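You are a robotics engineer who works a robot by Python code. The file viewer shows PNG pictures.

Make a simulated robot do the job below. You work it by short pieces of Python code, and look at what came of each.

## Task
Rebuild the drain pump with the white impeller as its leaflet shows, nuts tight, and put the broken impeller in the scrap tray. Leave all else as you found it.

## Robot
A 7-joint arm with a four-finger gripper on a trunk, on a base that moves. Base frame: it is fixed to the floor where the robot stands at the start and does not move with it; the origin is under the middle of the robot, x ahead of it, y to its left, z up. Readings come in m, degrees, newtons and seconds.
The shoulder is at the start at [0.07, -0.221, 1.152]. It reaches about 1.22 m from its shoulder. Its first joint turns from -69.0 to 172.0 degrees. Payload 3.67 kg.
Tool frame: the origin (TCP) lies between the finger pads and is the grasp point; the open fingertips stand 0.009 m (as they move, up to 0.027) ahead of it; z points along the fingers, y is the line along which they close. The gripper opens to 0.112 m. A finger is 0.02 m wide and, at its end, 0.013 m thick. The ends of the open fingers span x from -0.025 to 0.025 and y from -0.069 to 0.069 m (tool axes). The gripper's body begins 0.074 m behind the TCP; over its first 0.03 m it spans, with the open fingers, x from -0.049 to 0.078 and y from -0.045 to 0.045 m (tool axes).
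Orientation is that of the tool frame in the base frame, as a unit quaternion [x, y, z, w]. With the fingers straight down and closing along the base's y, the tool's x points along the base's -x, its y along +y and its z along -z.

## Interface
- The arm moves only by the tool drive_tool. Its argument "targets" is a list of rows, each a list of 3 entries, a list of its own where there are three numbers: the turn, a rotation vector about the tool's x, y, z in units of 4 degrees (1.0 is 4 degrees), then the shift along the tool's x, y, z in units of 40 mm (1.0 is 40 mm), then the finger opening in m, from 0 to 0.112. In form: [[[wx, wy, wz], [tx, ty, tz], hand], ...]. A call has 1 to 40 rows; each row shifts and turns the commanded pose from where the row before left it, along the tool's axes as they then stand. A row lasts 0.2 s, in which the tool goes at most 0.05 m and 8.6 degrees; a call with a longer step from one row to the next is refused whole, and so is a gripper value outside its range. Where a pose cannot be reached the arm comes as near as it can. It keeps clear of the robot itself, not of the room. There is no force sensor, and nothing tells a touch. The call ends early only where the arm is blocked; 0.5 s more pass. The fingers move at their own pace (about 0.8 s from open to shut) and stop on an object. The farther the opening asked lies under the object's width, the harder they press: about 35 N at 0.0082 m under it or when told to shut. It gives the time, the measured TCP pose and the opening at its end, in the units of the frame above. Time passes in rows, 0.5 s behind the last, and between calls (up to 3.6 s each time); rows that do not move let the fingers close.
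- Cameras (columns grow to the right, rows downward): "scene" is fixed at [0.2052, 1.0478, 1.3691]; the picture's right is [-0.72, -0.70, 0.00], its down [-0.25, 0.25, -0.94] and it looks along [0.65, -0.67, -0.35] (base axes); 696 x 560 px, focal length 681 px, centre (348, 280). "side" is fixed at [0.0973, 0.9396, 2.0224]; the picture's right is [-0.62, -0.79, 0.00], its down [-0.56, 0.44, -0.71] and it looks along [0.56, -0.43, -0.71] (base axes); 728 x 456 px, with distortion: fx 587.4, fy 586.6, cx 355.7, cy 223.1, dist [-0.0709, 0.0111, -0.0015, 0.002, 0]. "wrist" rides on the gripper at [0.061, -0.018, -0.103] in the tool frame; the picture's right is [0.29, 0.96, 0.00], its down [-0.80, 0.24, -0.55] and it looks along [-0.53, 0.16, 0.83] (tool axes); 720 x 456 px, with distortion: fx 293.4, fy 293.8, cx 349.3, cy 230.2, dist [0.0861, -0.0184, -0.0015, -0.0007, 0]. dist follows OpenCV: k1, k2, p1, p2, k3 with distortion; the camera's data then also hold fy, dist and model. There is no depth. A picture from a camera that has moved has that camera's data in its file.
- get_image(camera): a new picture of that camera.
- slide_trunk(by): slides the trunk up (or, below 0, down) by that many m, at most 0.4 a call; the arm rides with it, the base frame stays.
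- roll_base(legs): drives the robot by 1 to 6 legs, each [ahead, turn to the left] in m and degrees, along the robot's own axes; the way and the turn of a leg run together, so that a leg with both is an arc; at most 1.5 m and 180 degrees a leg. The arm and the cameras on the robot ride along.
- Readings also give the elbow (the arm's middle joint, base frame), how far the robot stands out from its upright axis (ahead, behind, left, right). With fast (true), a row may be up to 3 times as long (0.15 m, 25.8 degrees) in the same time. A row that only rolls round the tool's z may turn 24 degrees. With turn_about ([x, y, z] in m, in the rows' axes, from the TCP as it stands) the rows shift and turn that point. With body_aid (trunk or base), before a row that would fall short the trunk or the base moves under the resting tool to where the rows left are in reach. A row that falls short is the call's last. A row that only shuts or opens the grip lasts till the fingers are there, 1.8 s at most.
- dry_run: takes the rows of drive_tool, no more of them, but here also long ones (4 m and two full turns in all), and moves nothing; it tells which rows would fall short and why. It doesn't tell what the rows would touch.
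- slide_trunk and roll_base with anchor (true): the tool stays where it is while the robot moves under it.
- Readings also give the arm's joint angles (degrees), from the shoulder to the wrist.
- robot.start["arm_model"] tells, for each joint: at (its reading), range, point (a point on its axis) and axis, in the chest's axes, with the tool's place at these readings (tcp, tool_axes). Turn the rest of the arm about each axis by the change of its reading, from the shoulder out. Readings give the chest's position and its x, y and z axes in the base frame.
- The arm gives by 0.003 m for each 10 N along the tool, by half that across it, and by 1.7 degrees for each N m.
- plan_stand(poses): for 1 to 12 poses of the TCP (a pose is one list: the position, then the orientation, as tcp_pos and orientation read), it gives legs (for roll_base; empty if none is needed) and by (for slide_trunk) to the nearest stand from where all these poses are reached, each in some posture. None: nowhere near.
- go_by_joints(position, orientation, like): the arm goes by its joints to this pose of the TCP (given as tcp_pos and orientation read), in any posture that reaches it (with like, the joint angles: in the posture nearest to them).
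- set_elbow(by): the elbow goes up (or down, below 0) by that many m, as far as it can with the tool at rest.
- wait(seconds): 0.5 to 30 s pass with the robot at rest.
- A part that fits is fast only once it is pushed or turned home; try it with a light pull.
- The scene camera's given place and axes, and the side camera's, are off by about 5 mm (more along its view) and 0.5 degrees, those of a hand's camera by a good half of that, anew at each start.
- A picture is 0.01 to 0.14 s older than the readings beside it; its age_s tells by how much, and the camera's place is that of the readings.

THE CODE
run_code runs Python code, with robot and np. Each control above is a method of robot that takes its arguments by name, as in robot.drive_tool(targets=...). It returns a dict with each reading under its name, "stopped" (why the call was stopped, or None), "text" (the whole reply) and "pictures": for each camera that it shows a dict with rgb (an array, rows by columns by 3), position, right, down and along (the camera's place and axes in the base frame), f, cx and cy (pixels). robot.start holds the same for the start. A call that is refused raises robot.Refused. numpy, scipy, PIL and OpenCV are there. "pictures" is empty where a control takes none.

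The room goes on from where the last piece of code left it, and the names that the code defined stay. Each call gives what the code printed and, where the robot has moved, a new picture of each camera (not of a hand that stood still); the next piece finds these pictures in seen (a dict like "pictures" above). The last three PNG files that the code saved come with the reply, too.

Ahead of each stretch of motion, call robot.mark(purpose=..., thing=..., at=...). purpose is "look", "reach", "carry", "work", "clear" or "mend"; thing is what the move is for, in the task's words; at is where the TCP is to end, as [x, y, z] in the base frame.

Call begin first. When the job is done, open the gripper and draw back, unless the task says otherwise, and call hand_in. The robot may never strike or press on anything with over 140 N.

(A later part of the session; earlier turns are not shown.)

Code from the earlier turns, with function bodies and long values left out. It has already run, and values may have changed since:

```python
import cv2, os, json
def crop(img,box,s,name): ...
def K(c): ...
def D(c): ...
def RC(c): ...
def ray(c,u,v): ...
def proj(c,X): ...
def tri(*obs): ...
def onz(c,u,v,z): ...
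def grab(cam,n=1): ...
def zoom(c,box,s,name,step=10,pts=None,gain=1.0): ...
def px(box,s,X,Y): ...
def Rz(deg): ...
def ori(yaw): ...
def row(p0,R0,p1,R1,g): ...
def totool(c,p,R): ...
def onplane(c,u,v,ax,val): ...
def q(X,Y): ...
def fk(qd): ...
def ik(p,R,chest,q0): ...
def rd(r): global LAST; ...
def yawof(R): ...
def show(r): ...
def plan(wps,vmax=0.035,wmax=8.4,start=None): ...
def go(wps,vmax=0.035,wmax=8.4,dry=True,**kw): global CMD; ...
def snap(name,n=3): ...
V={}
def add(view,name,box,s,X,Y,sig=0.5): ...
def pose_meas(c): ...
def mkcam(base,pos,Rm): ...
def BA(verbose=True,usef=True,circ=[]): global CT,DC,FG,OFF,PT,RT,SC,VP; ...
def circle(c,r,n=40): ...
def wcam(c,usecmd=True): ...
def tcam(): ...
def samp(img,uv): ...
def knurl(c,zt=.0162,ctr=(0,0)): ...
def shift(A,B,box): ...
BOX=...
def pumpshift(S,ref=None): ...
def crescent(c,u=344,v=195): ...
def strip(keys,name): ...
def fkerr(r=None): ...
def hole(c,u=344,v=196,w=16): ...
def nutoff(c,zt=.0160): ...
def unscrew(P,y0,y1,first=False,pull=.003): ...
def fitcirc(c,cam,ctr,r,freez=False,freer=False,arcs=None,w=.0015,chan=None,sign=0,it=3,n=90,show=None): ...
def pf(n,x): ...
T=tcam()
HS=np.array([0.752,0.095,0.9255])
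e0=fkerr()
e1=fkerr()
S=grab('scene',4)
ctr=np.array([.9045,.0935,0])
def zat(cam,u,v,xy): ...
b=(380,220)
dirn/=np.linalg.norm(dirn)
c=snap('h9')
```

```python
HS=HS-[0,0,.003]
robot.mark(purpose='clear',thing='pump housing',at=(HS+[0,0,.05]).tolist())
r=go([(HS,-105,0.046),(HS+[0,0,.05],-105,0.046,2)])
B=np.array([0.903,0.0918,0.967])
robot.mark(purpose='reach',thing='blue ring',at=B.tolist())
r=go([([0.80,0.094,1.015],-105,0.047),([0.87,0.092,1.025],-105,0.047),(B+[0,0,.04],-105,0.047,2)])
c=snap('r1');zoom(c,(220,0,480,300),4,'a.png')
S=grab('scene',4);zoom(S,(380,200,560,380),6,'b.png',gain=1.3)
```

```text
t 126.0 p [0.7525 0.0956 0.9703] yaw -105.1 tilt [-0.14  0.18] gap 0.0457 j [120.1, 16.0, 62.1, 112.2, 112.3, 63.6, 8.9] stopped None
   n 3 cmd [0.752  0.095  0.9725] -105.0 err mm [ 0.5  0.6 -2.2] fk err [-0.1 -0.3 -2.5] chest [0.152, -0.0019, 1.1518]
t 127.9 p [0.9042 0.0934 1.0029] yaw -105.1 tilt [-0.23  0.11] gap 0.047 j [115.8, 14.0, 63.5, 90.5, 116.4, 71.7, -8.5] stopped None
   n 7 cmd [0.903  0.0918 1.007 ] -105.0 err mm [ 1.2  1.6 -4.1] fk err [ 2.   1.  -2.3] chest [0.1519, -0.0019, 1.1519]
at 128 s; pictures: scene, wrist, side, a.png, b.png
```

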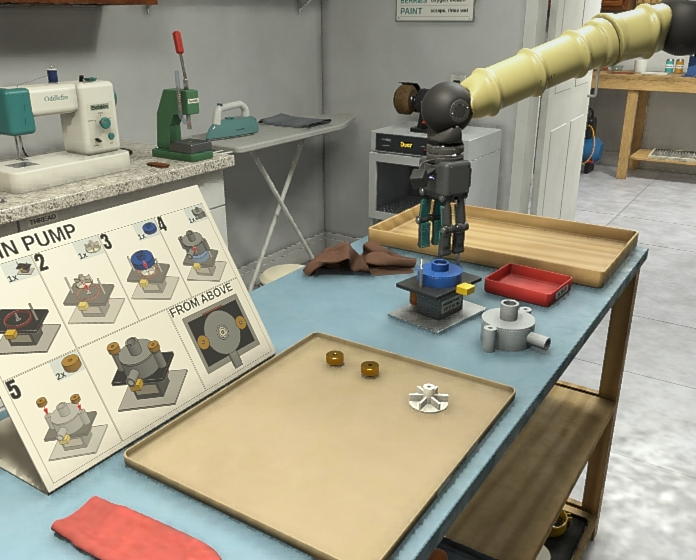

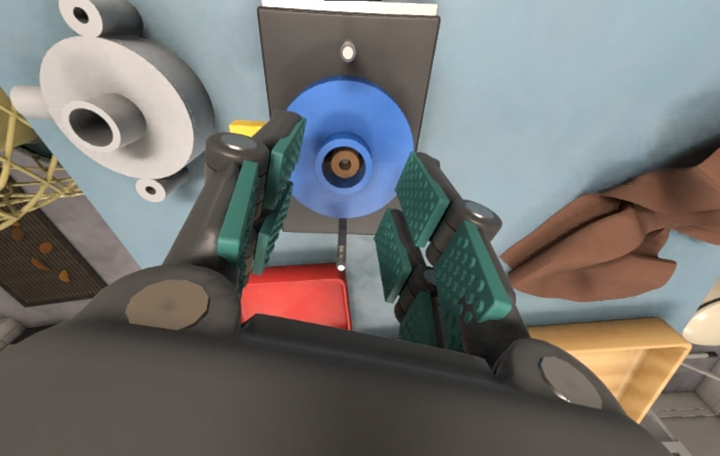

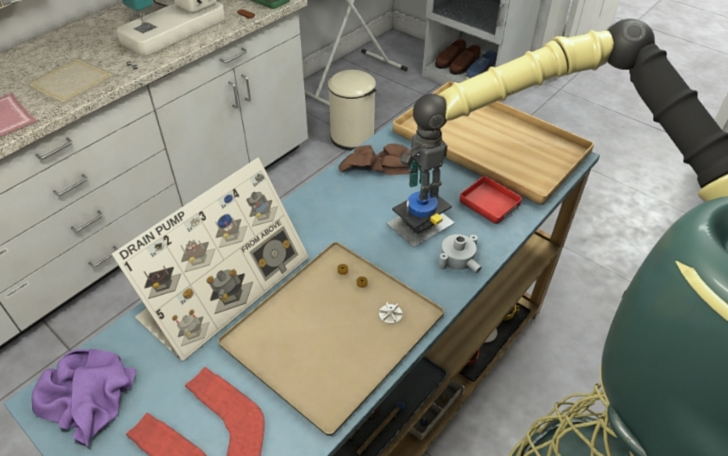

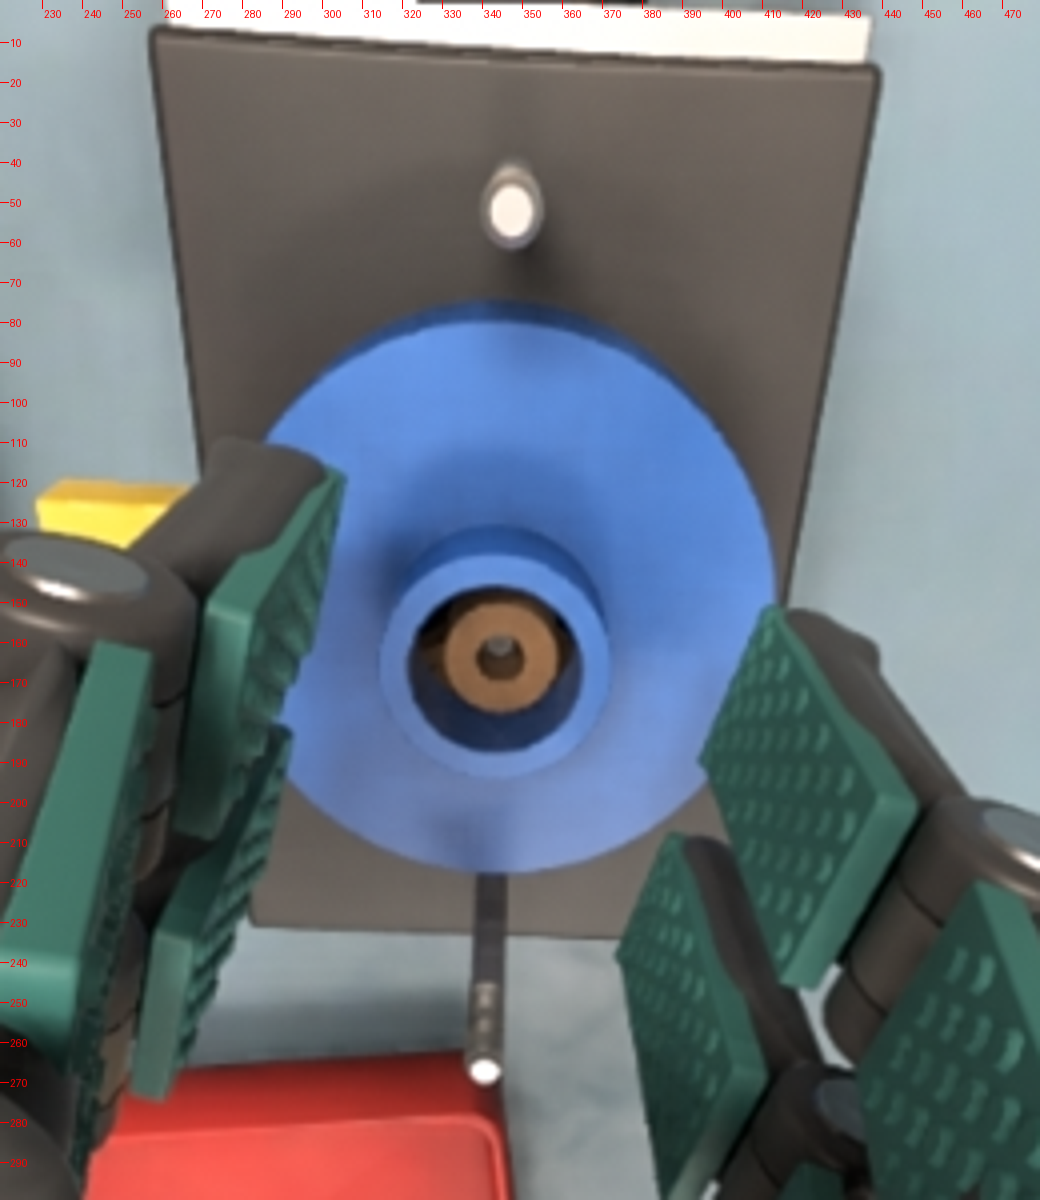

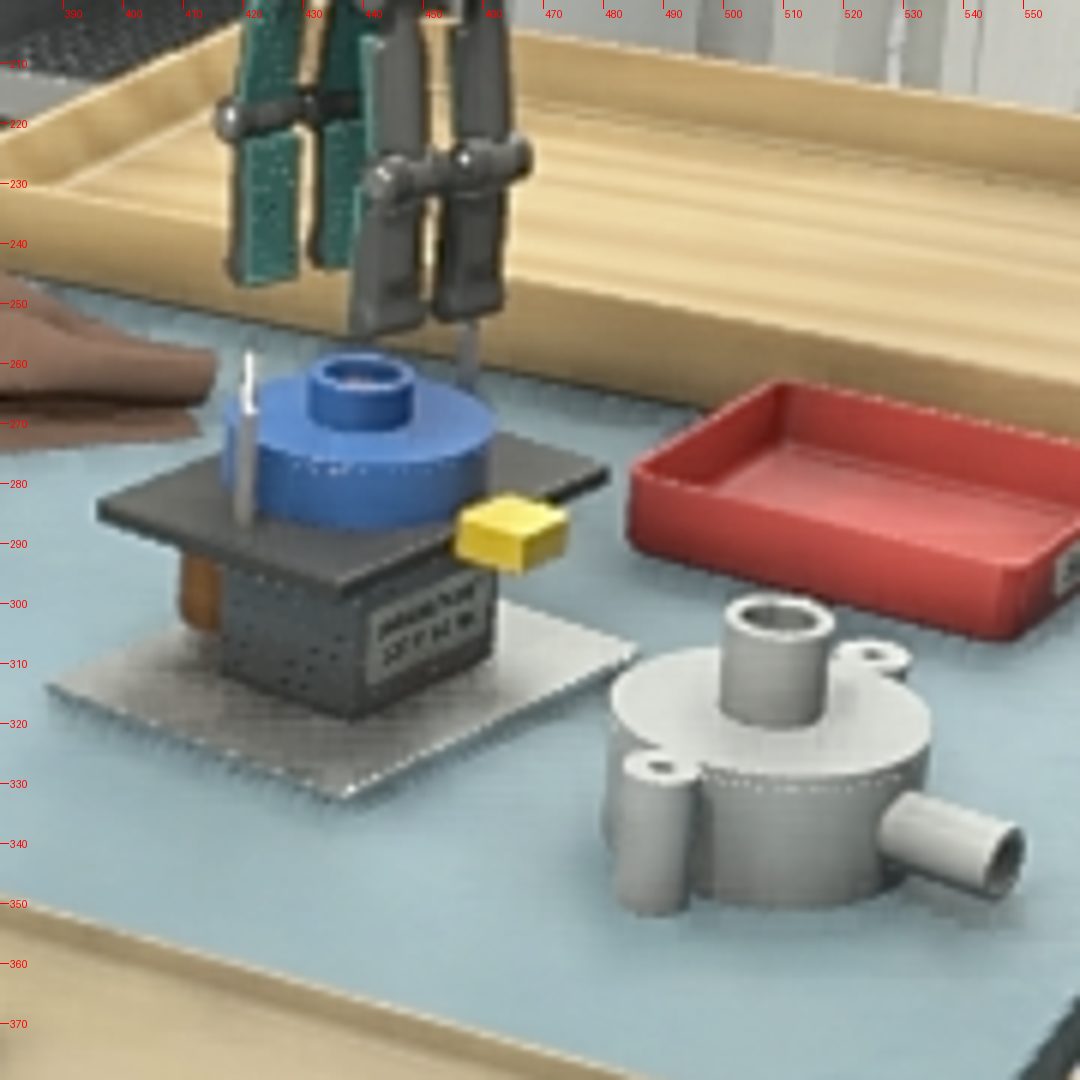

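```python
c=V['r1'];b=(220,0)
def blob(c,u,v,w=7,frac=.6):
    u=int(round(u));v=int(round(v));a=c['rgb'][v-w:v+w+1,u-w:u+w+1].astype(float).mean(2)
    big=cv2.resize(a,None,fx=8,fy=8,interpolation=cv2.INTER_CUBIC);th=np.percentile(big,25)+frac*(big.max()-np.percentile(big,25))
    n,lab,st,ce=cv2.connectedComponentsWithStats((big>th).astype(np.uint8));i=1+np.argmax(st[1:,4])
    return np.array([u-w+(ce[i,0]+.5)/8-.5,v-w+(ce[i,1]+.5)/8-.5])
sL=blob(c,347.4,52,9,.75);sR=blob(c,340.6,267.3,5);print(sL,sR)
for z in(.032,.033,.034,.035):
    a_=onplane(T,*sL,2,z);b_=onplane(T,*sR,2,z);print(z,a_,b_,np.linalg.norm(a_-b_),(a_+b_)/2)
for z in(.052,.054):
    n=fitcirc(c,T,onplane(T,*px(b,4,496,670),2,z),.012,freer=True,chan=[0,0,1]);pf('neck in',n)
for z in(.067,.069):
    o=fitcirc(c,T,[0,0,z],.04,freer=True,chan=[-1,0,1],arcs=[(30,70),(140,200),(310,325)],w=.003);pf('ring',o)
for z in(.055,.057,.059):
    hb=fitcirc(c,T,onplane(T,*px(b,4,501,657),2,z),.008,freer=True,chan=[1,0,0]);pf('hub',hb)
for z in(.089,.091):
  print([onplane(T,*px(b,4,X,Y),2,z).round(4) for X,Y in[(149,28),(882,65),(249,925)]])
zoom(c,(220,0,480,300),4,'a.png',pts=np.vstack([n[3],o[3],hb[3]]))
```

```text
[347.4133  52.342 ] [340.7515 267.3355]
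0.032 [ 0.0511 -0.0137  0.032 ] [-0.0545  0.0137  0.032 ] 0.10908695699741025 [-0.0017  0.      0.032 ]
0.033 [ 0.051  -0.0136  0.033 ] [-0.0554  0.0139  0.033 ] 0.10989458268695355 [-0.0022  0.0001  0.033 ]
0.034 [ 0.051  -0.0136  0.034 ] [-0.0562  0.0141  0.034 ] 0.11070220837649687 [-0.0026  0.0003  0.034 ]
0.035 [ 0.0509 -0.0136  0.035 ] [-0.057   0.0144  0.035 ] 0.11150983406604018 [-0.0031  0.0004  0.035 ]
neck in [-1.42 -0.32 52.  ] r 12.04 med 0.04 n 90
neck in [-2.19 -0.12 54.  ] r 12.20 med 0.05 n 90
ring [-1.63 -0.09 67.  ] r 41.02 med 0.04 n 29
ring [-2.32  0.1  69.  ] r 41.50 med 0.06 n 29
hub [-0.35  0.13 55.  ] r 7.88 med 0.03 n 90
hub [-1.09  0.34 57.  ] r 7.98 med 0.03 n 90
hub [-1.83  0.54 59.  ] r 8.08 med 0.03 n 90
[array([ 0.0526, -0.0618,  0.089 ]), array([0.0763, 0.0287, 0.089 ]), array([-0.0791, -0.0283,  0.089 ])]
[array([ 0.0525, -0.0622,  0.091 ]), array([0.0765, 0.0291, 0.091 ]), array([-0.0805, -0.0284,  0.091 ])]
at 128 s; pictures: a.png
```

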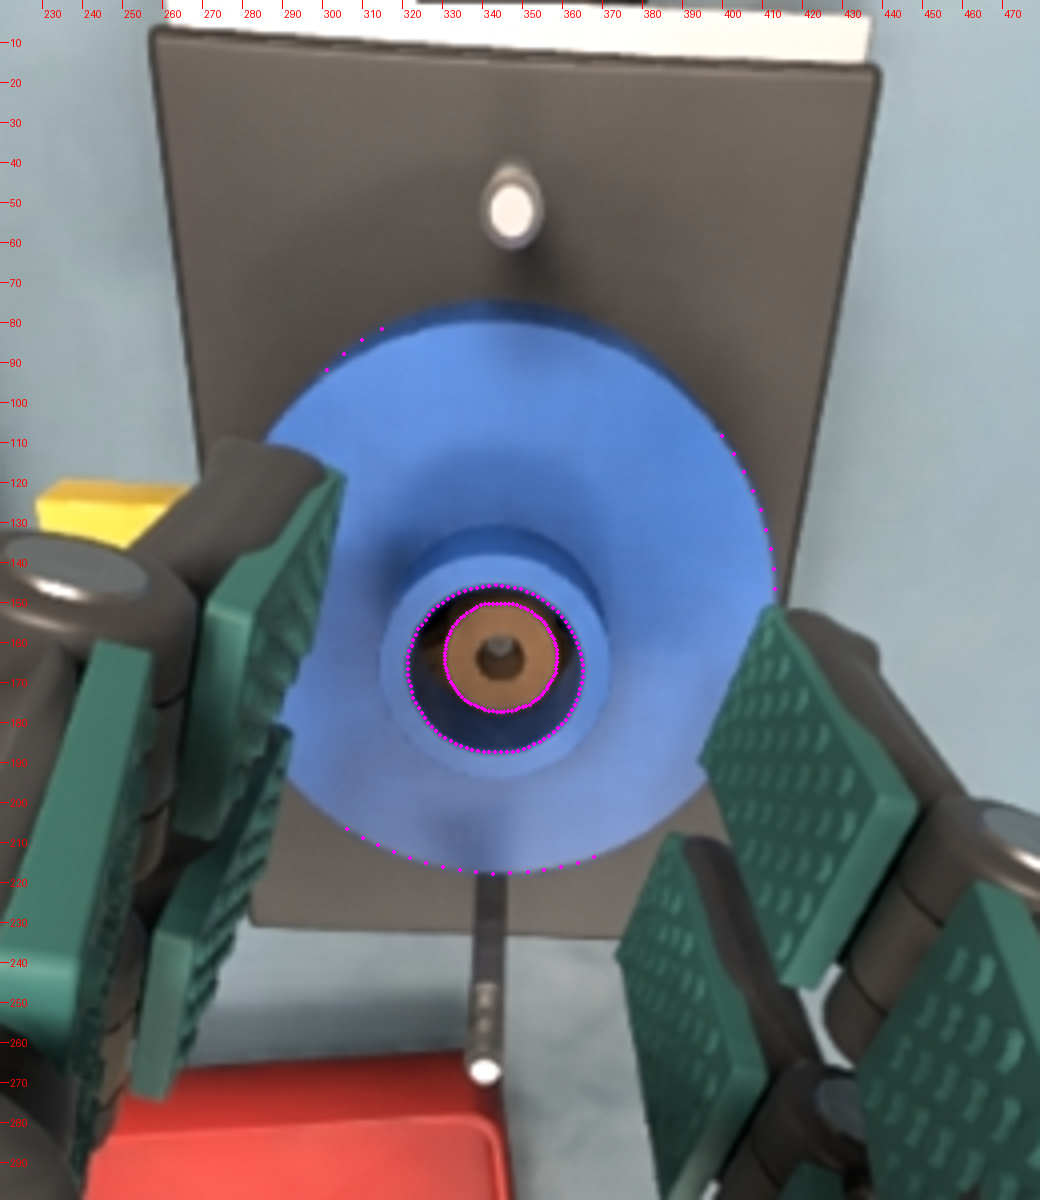

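```python
B=np.array([0.903,0.0918,0.968])+ori(-105).apply([-.0007,-.0003,0]);print(B)
robot.mark(purpose='reach',thing='blue ring',at=B.tolist())
r=go([(B+[0,0,.015],-105,0.047),(B,-105,0.047,2)])
c=snap('r2')
n=fitcirc(c,T,[0,0,.014],.012,freez=True,chan=[0,0,1],w=.0025);pf('neck',n)
if np.linalg.norm(n[0][:2])<.0015:
    r=go([(B,-105,0.0)])
    c=snap('r3');n=fitcirc(c,T,[0,0,.014],.012,freez=True,chan=[0,0,1],w=.0025);pf('neck',n)
zoom(c,(220,0,480,330),4,'a.png',pts=n[3])
Sr=grab('scene',4);zoom(Sr,(380,200,500,345),7,'b.png',gain=1.3);pumpshift(Sr,S)
```

```text
[0.9025 0.0912 0.968 ]
t 128.8 p [0.9033 0.0938 0.9659] yaw -105.1 tilt [-0.16  0.02] gap 0.047 j [113.8, 13.7, 62.1, 91.3, 114.3, 69.2, -7.5] stopped None
   n 3 cmd [0.9025 0.0912 0.968 ] -105.0 err mm [ 0.8  2.6 -2.1] fk err [ 1.   1.1 -1.5] chest [0.1519, -0.0019, 1.1519]
neck [-0.48  1.44 13.7 ] r 12.00 med 0.03 n 90
c1 [0.0204 0.0099] 1.0 | c2 [ 0.0698 -0.0498] 0.998 | c3 [ 0.0481 -0.0059] 0.999 | yel [0.0191 0.0194] 0.999 | ref [ 0.0166 -0.0262] 0.999 |
at 129 s; pictures: scene, wrist, side, a.png, b.png
```

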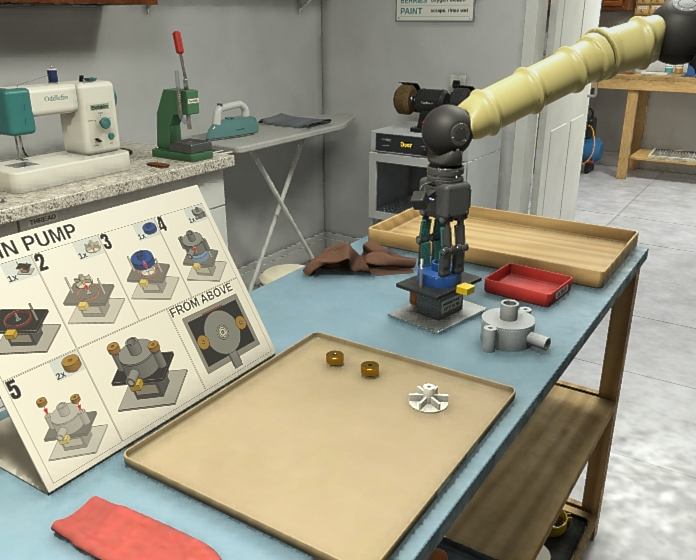

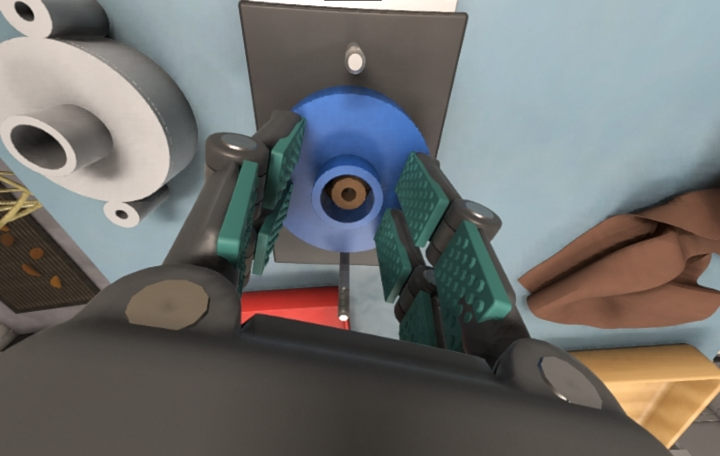

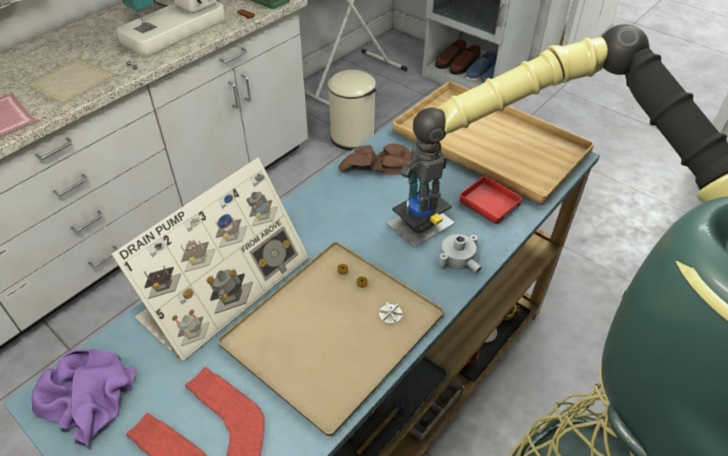

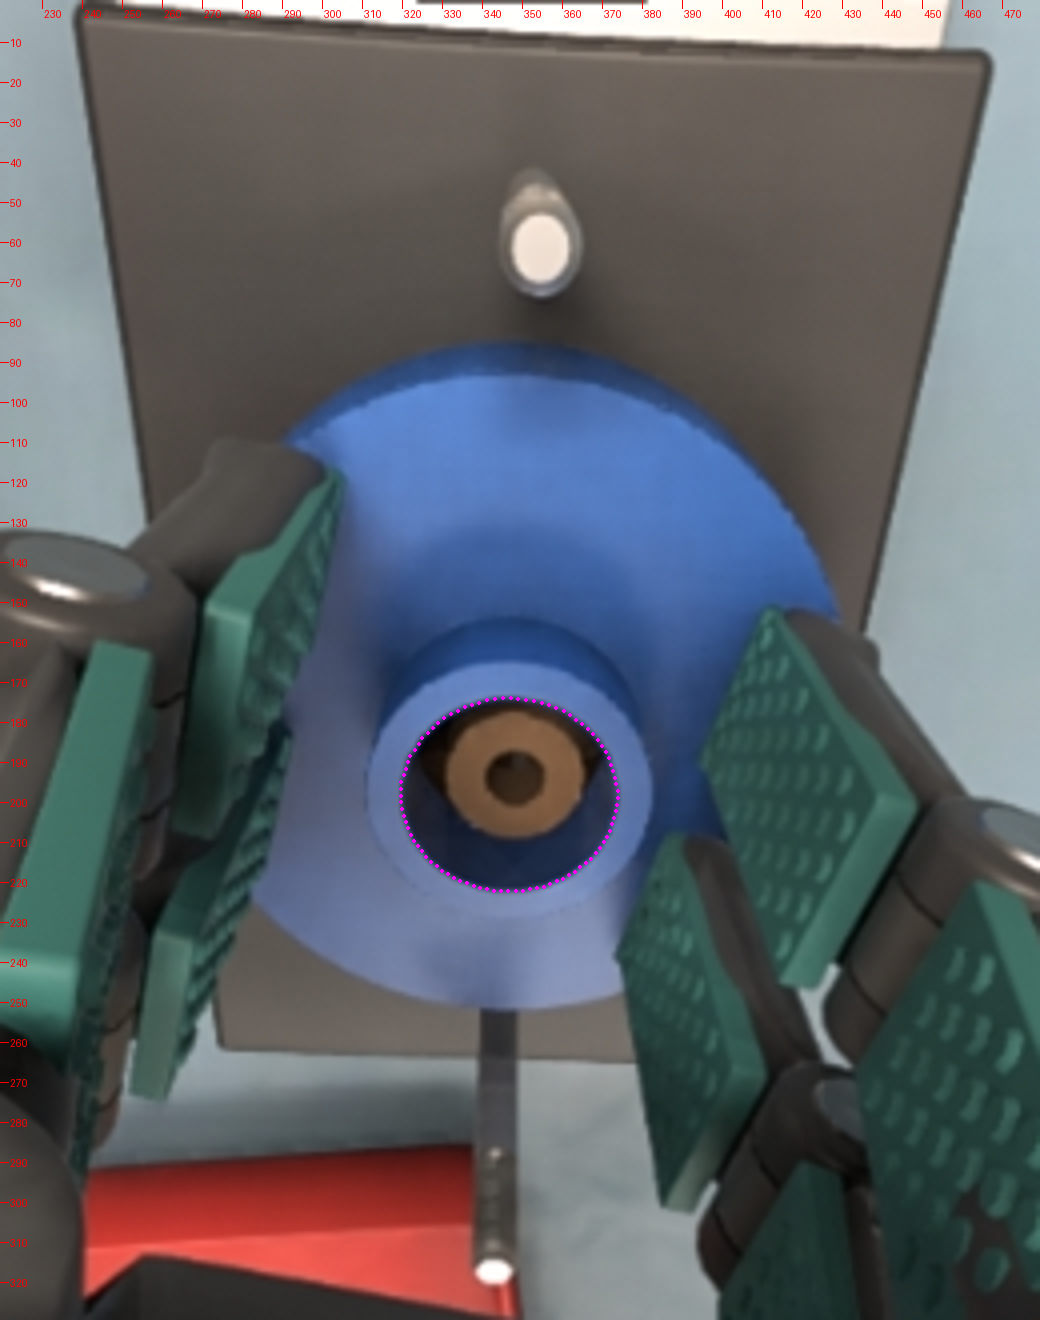

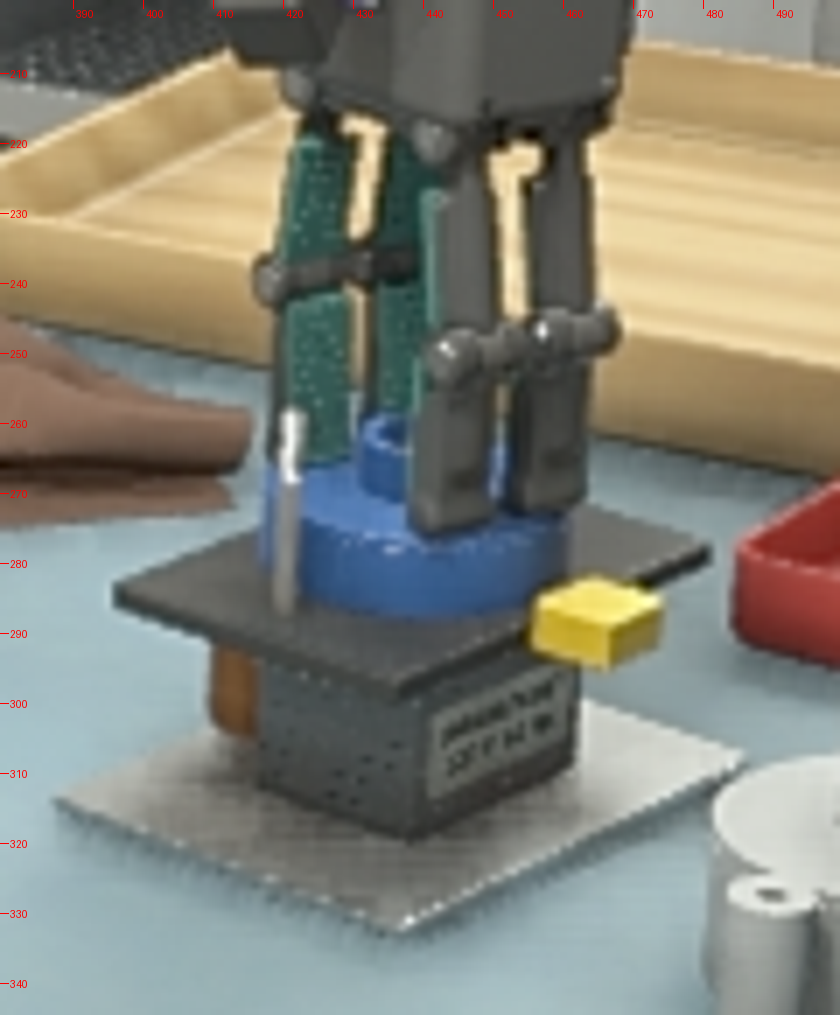

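```python
B=B+ori(-105).apply([-.0004,.0013,0]);print(B)
r=go([(B,-105,0.036),(B,-105,0.0)])
c=snap('r3');n=fitcirc(c,T,[0,0,.014],.012,freez=True,chan=[0,0,1],w=.0025);pf('neck',n)
BS=np.array([0.895,0.245,0.8985])
robot.mark(purpose='carry',thing='blue ring',at=BS.tolist())
r=go([(B+[0,0,.008],-105,0.0,2)]);print(fkerr())
c=snap('r4');S=grab('scene',3);pumpshift(S,Sr)
ok=fkerr()[2]>-4 and abs(shift(Sr,S,BOX['c1'])[0][1])<.7
print(ok)
if ok:
    r=go([(B+[0,0,.04],-105,0.0,3),(B+[0,0,.075],-105,0.0,2)]);c=snap('r5');S=grab('scene',3);pumpshift(S,Sr)
n=fitcirc(c,T,[0,0,.014],.012,freez=True,chan=[0,0,1],w=.0025);pf('neck',n)
zoom(c,(220,0,480,330),4,'a.png');zoom(S,(380,190,500,345),7,'b.png',gain=1.3)
```

```text
[0.9037 0.0905 0.968 ]
t 129.7 p [0.9047 0.0915 0.9653] yaw -105.3 tilt [0.09 0.07] gap 0.029 j [113.8, 13.7, 62.0, 91.2, 114.3, 69.3, -7.5] stopped None
   n 2 cmd [0.9037 0.0905 0.968 ] -105.0 err mm [ 1.   1.  -2.7] fk err [ 0.6  0.6 -1.7] chest [0.1517, -0.0019, 1.1519]
neck [-0.08 -0.13 14.62] r 12.00 med 0.06 n 90
t 130.4 p [0.9054 0.0917 0.9746] yaw -105.3 tilt [0.02 0.16] gap 0.029 j [114.2, 13.9, 62.3, 91.1, 114.6, 69.7, -7.8] stopped None
   n 2 cmd [0.9037 0.0905 0.976 ] -105.0 err mm [ 1.7  1.2 -1.4] fk err [ 1.9 -0.1 -2. ] chest [0.1519, -0.0018, 1.1519]
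[ 1.6001  1.2759 -1.4469]
c1 [ 0.0905 -0.0027] 0.999 | c2 [0.0501 0.0188] 0.997 | c3 [-0.0085  0.005 ] 1.0 | yel [0.055  0.0416] 0.997 | ref [-0.0002  0.0005] 0.999 | 
True
t 131.8 p [0.9044 0.0914 1.0411] yaw -105.3 tilt [-0.07  0.09] gap 0.029 j [117.7, 14.6, 64.9, 90.0, 117.9, 74.3, -9.3] stopped None
   n 5 cmd [0.9037 0.0905 1.043 ] -105.0 err mm [ 0.7  0.9 -1.9] fk err [ 1.1 -1.1 -1.6] chest [0.1519, -0.002, 1.1518]
c1 [ 0.0738 -0.0236] 0.999 | c2 [0.0281 0.0242] 0.995 | c3 [-0.115  0.027] 0.998 | yel [-0.1888 -0.0715] 0.991 | ref [0.0033 0.0017] 0.998 | 
neck [ 0.21 -0.22 14.06] r 12.00 med 0.06 n 90
at 132 s; pictures: scene, wrist, side, a.png, b.png
```

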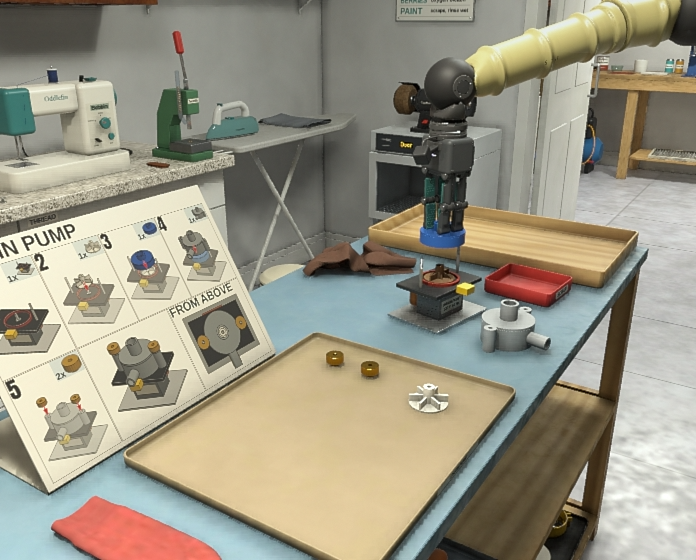

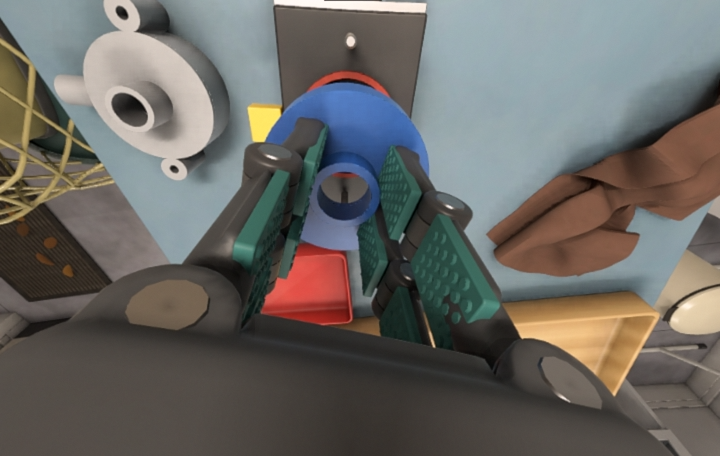

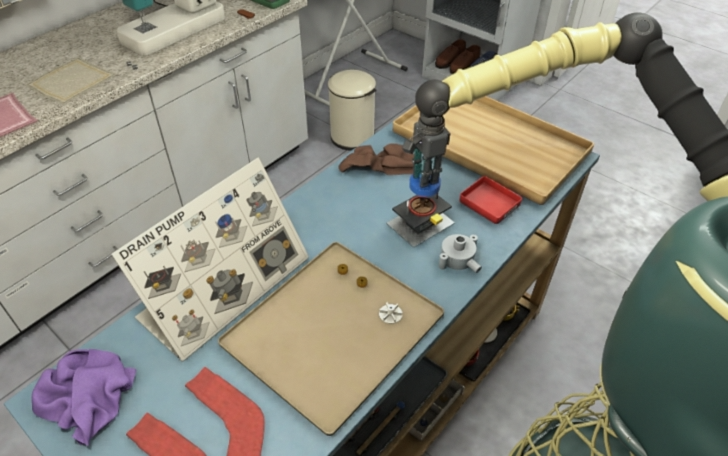

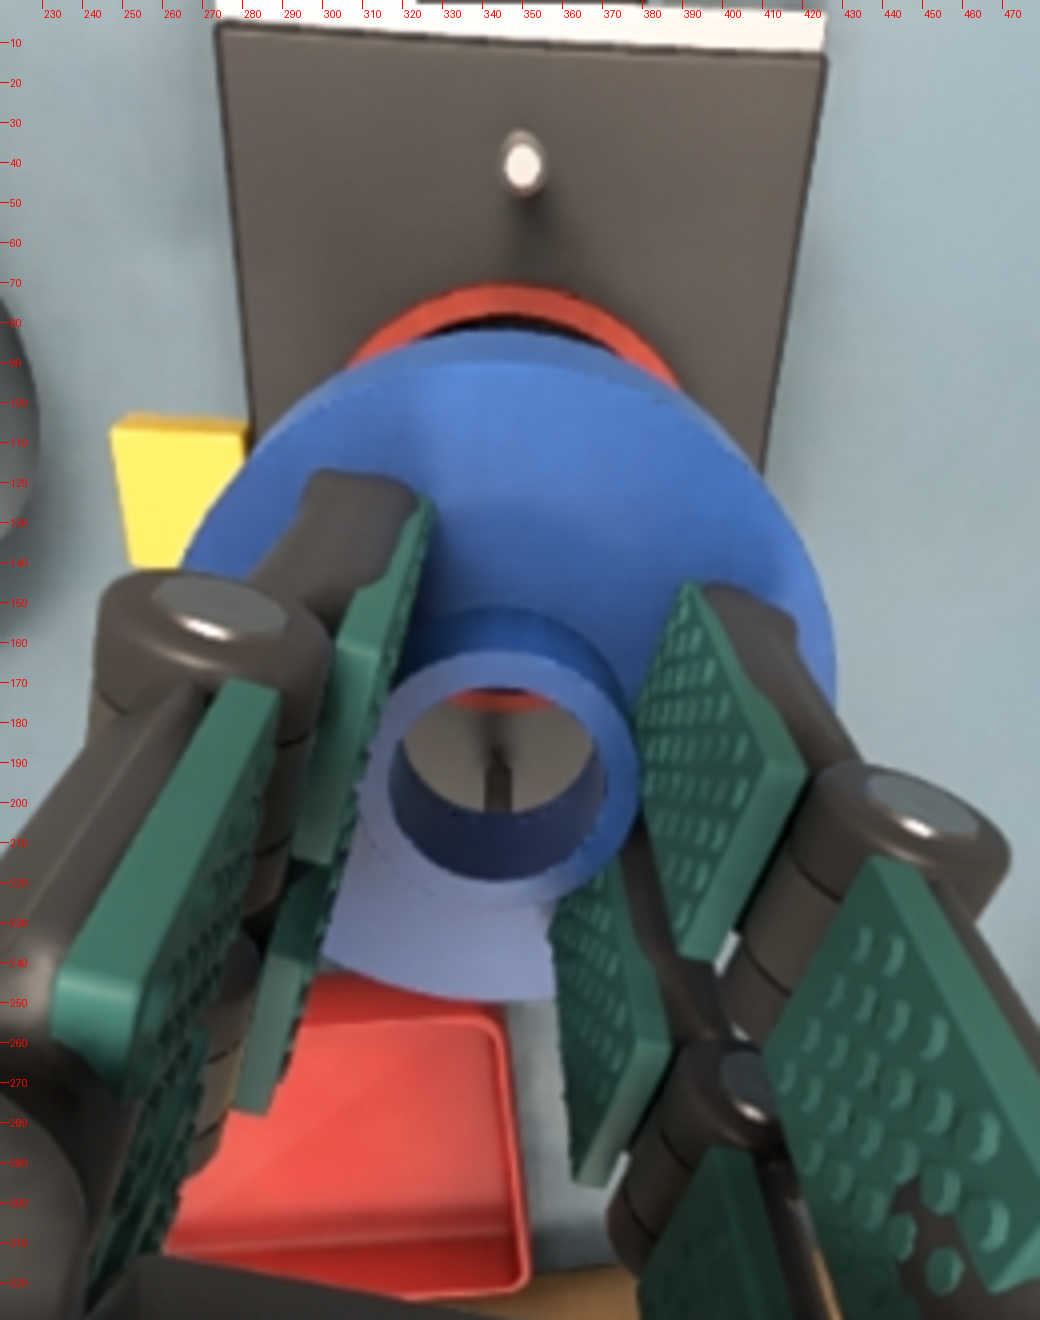

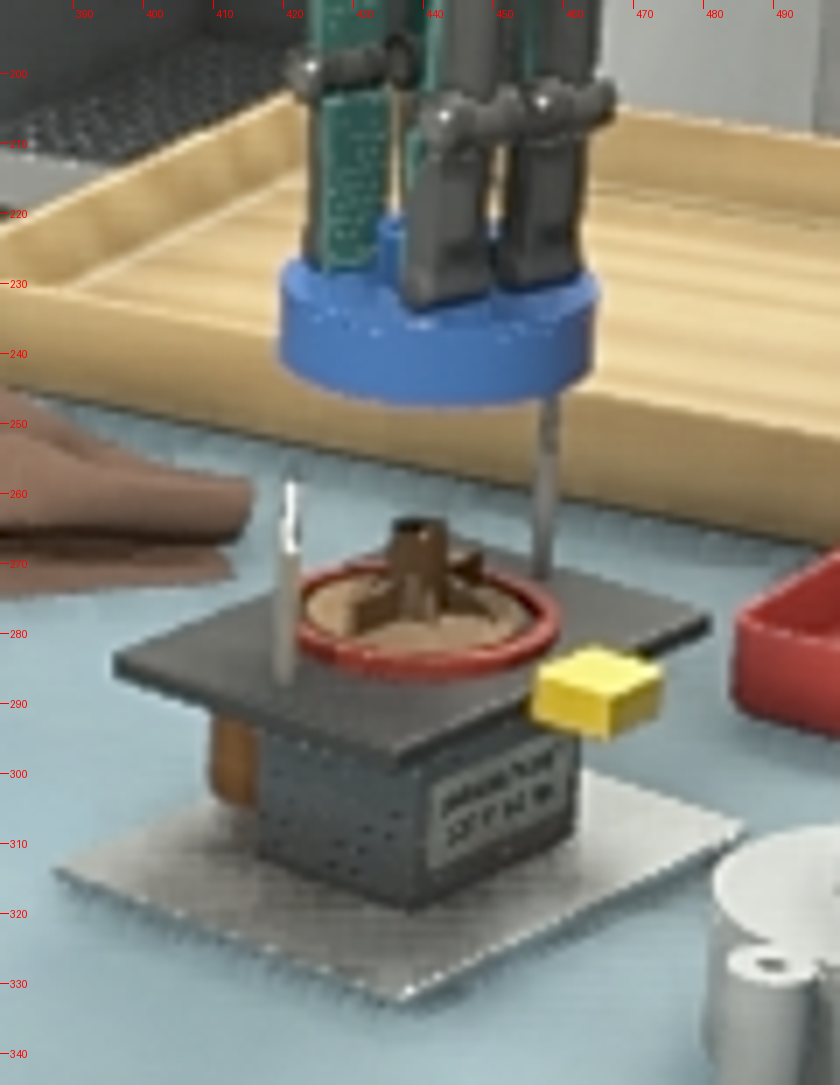

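```python
r=go([([0.899,0.20,1.043],-105,0.0),([0.896,0.24,1.015],-105,0.0),(BS+[0,0,.04],-105,0.0),(BS+[0,0,.006],-105,0.0,2)])
e0=fkerr();print(e0)
r=go([(BS,-105,0.0,2)]);e1=fkerr();print(e1)
c=snap('r6');S=grab('scene',4);zoom(S,(330,230,500,360),6,'b.png',gain=1.3)
```

```text
t 134.5 p [0.8963 0.2453 0.9046] yaw -105.3 tilt [-0.07  0.09] gap 0.029 j [107.7, -2.1, 62.5, 78.4, 114.8, 67.5, -3.6] stopped None
   n 11 cmd [0.895  0.245  0.9045] -105.0 err mm [1.3 0.3 0.1] fk err [1.8 1.3 0.6] chest [0.151, 0.0003, 1.153]
[2.3457 0.5631 0.0121]
t 135.1 p [0.8966 0.2457 0.898 ] yaw -105.3 tilt [-0.07  0.09] gap 0.029 j [107.3, -2.3, 62.2, 78.4, 114.5, 67.2, -3.4] stopped None
   n 2 cmd [0.895  0.245  0.8985] -105.0 err mm [ 1.6  0.7 -0.5] fk err [ 0.6  1.6 -0.8] chest [0.1509, 0.0003, 1.153]
[ 1.2053  0.9836 -1.3886]
at 135 s; pictures: scene, wrist, side, b.png
```

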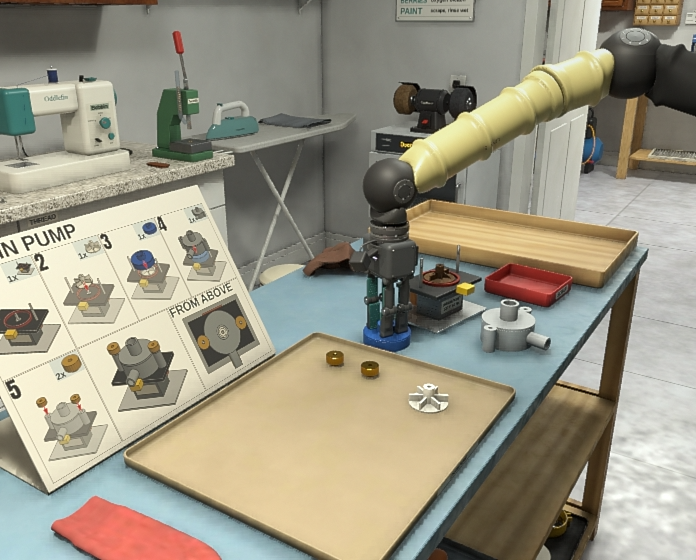

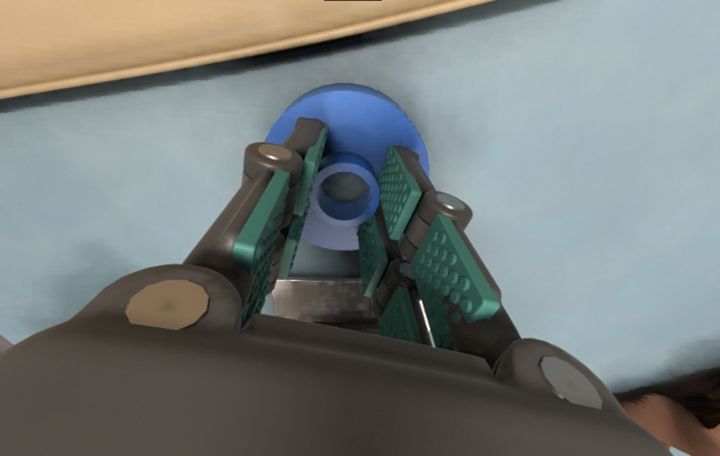

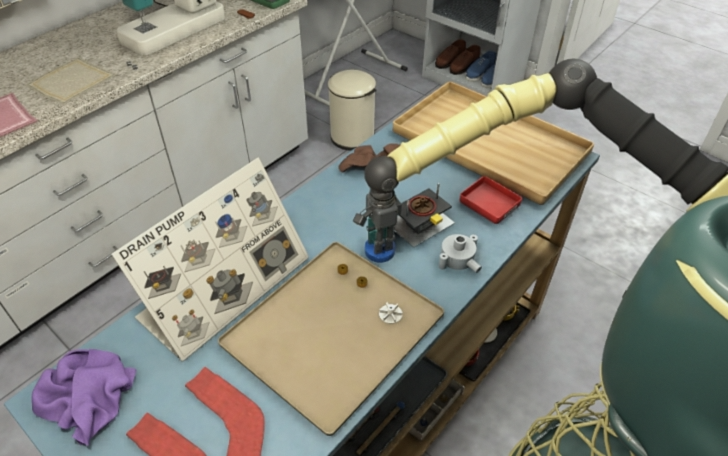

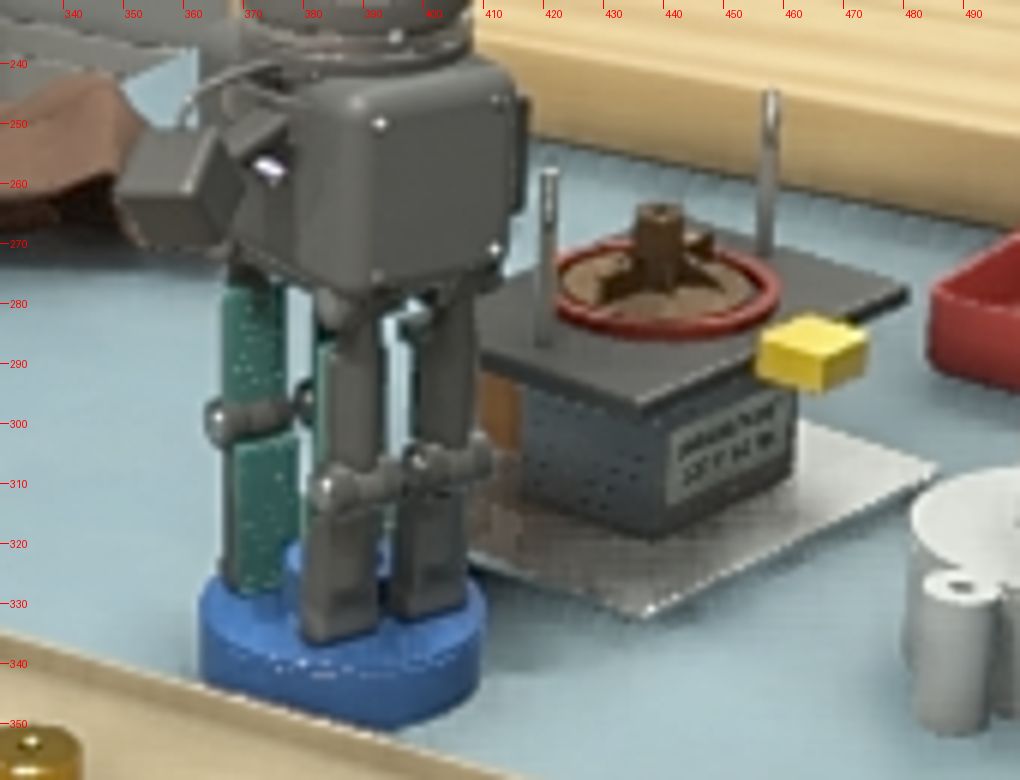

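```python
BS=BS-[0,0,.0012]
r=go([(BS,-105,0.0,1)]);print(fkerr())
robot.mark(purpose='clear',thing='blue ring',at=(BS+[0,0,.05]).tolist())
r=go([(BS,-105,0.046),(BS+[0,0,.04],-105,0.046,2)])
I=np.array([0.9035,0.0908,0.9637])
robot.mark(purpose='reach',thing='broken impeller',at=I.tolist())
r=go([([0.897,0.225,1.005],-105,0.034),([0.90,0.18,1.025],-105,0.034),([0.903,0.11,1.025],-105,0.034),(I+[0,0,.035],-105,0.034,2)])
c=snap('i1');zoom(c,(260,70,430,260),6,'a.png')
S=grab('scene',4);zoom(S,(350,200,500,360),6,'b.png',gain=1.3)
```

```text
t 135.5 p [0.8969 0.2455 0.8979] yaw -105.3 tilt [0.09 0.07] gap 0.029 j [107.3, -2.3, 62.2, 78.4, 114.5, 67.2, -3.4] stopped None
   n 1 cmd [0.895  0.245  0.8973] -105.0 err mm [1.9 0.5 0.6] fk err [0.3 1.6 0.8] chest [0.1506, 0.0002, 1.1531]
[ 1.2053  0.9836 -0.1886]
t 137.1 p [0.8967 0.2464 0.935 ] yaw -105.3 tilt [0.09 0.07] gap 0.0455 j [109.4, -1.6, 63.8, 78.7, 115.8, 69.3, -3.8] stopped None
   n 3 cmd [0.895  0.245  0.9373] -105.0 err mm [ 1.7  1.4 -2.3] fk err [ 0.8  0.9 -2.7] chest [0.1512, 0.0003, 1.1529]
t 139.5 p [0.9056 0.091  0.9978] yaw -105.3 tilt [0.02 0.16] gap 0.0335 j [115.6, 14.3, 63.1, 90.9, 115.8, 71.2, -8.4] stopped None
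   n 10 cmd [0.9035 0.0908 0.9987] -105.0 err mm [ 2.1  0.2 -0.9] fk err [ 2.1 -0.1 -2.2] chest [0.1516, 0.0003, 1.1499]
at 139 s; pictures: scene, wrist, side, a.png, b.png
```

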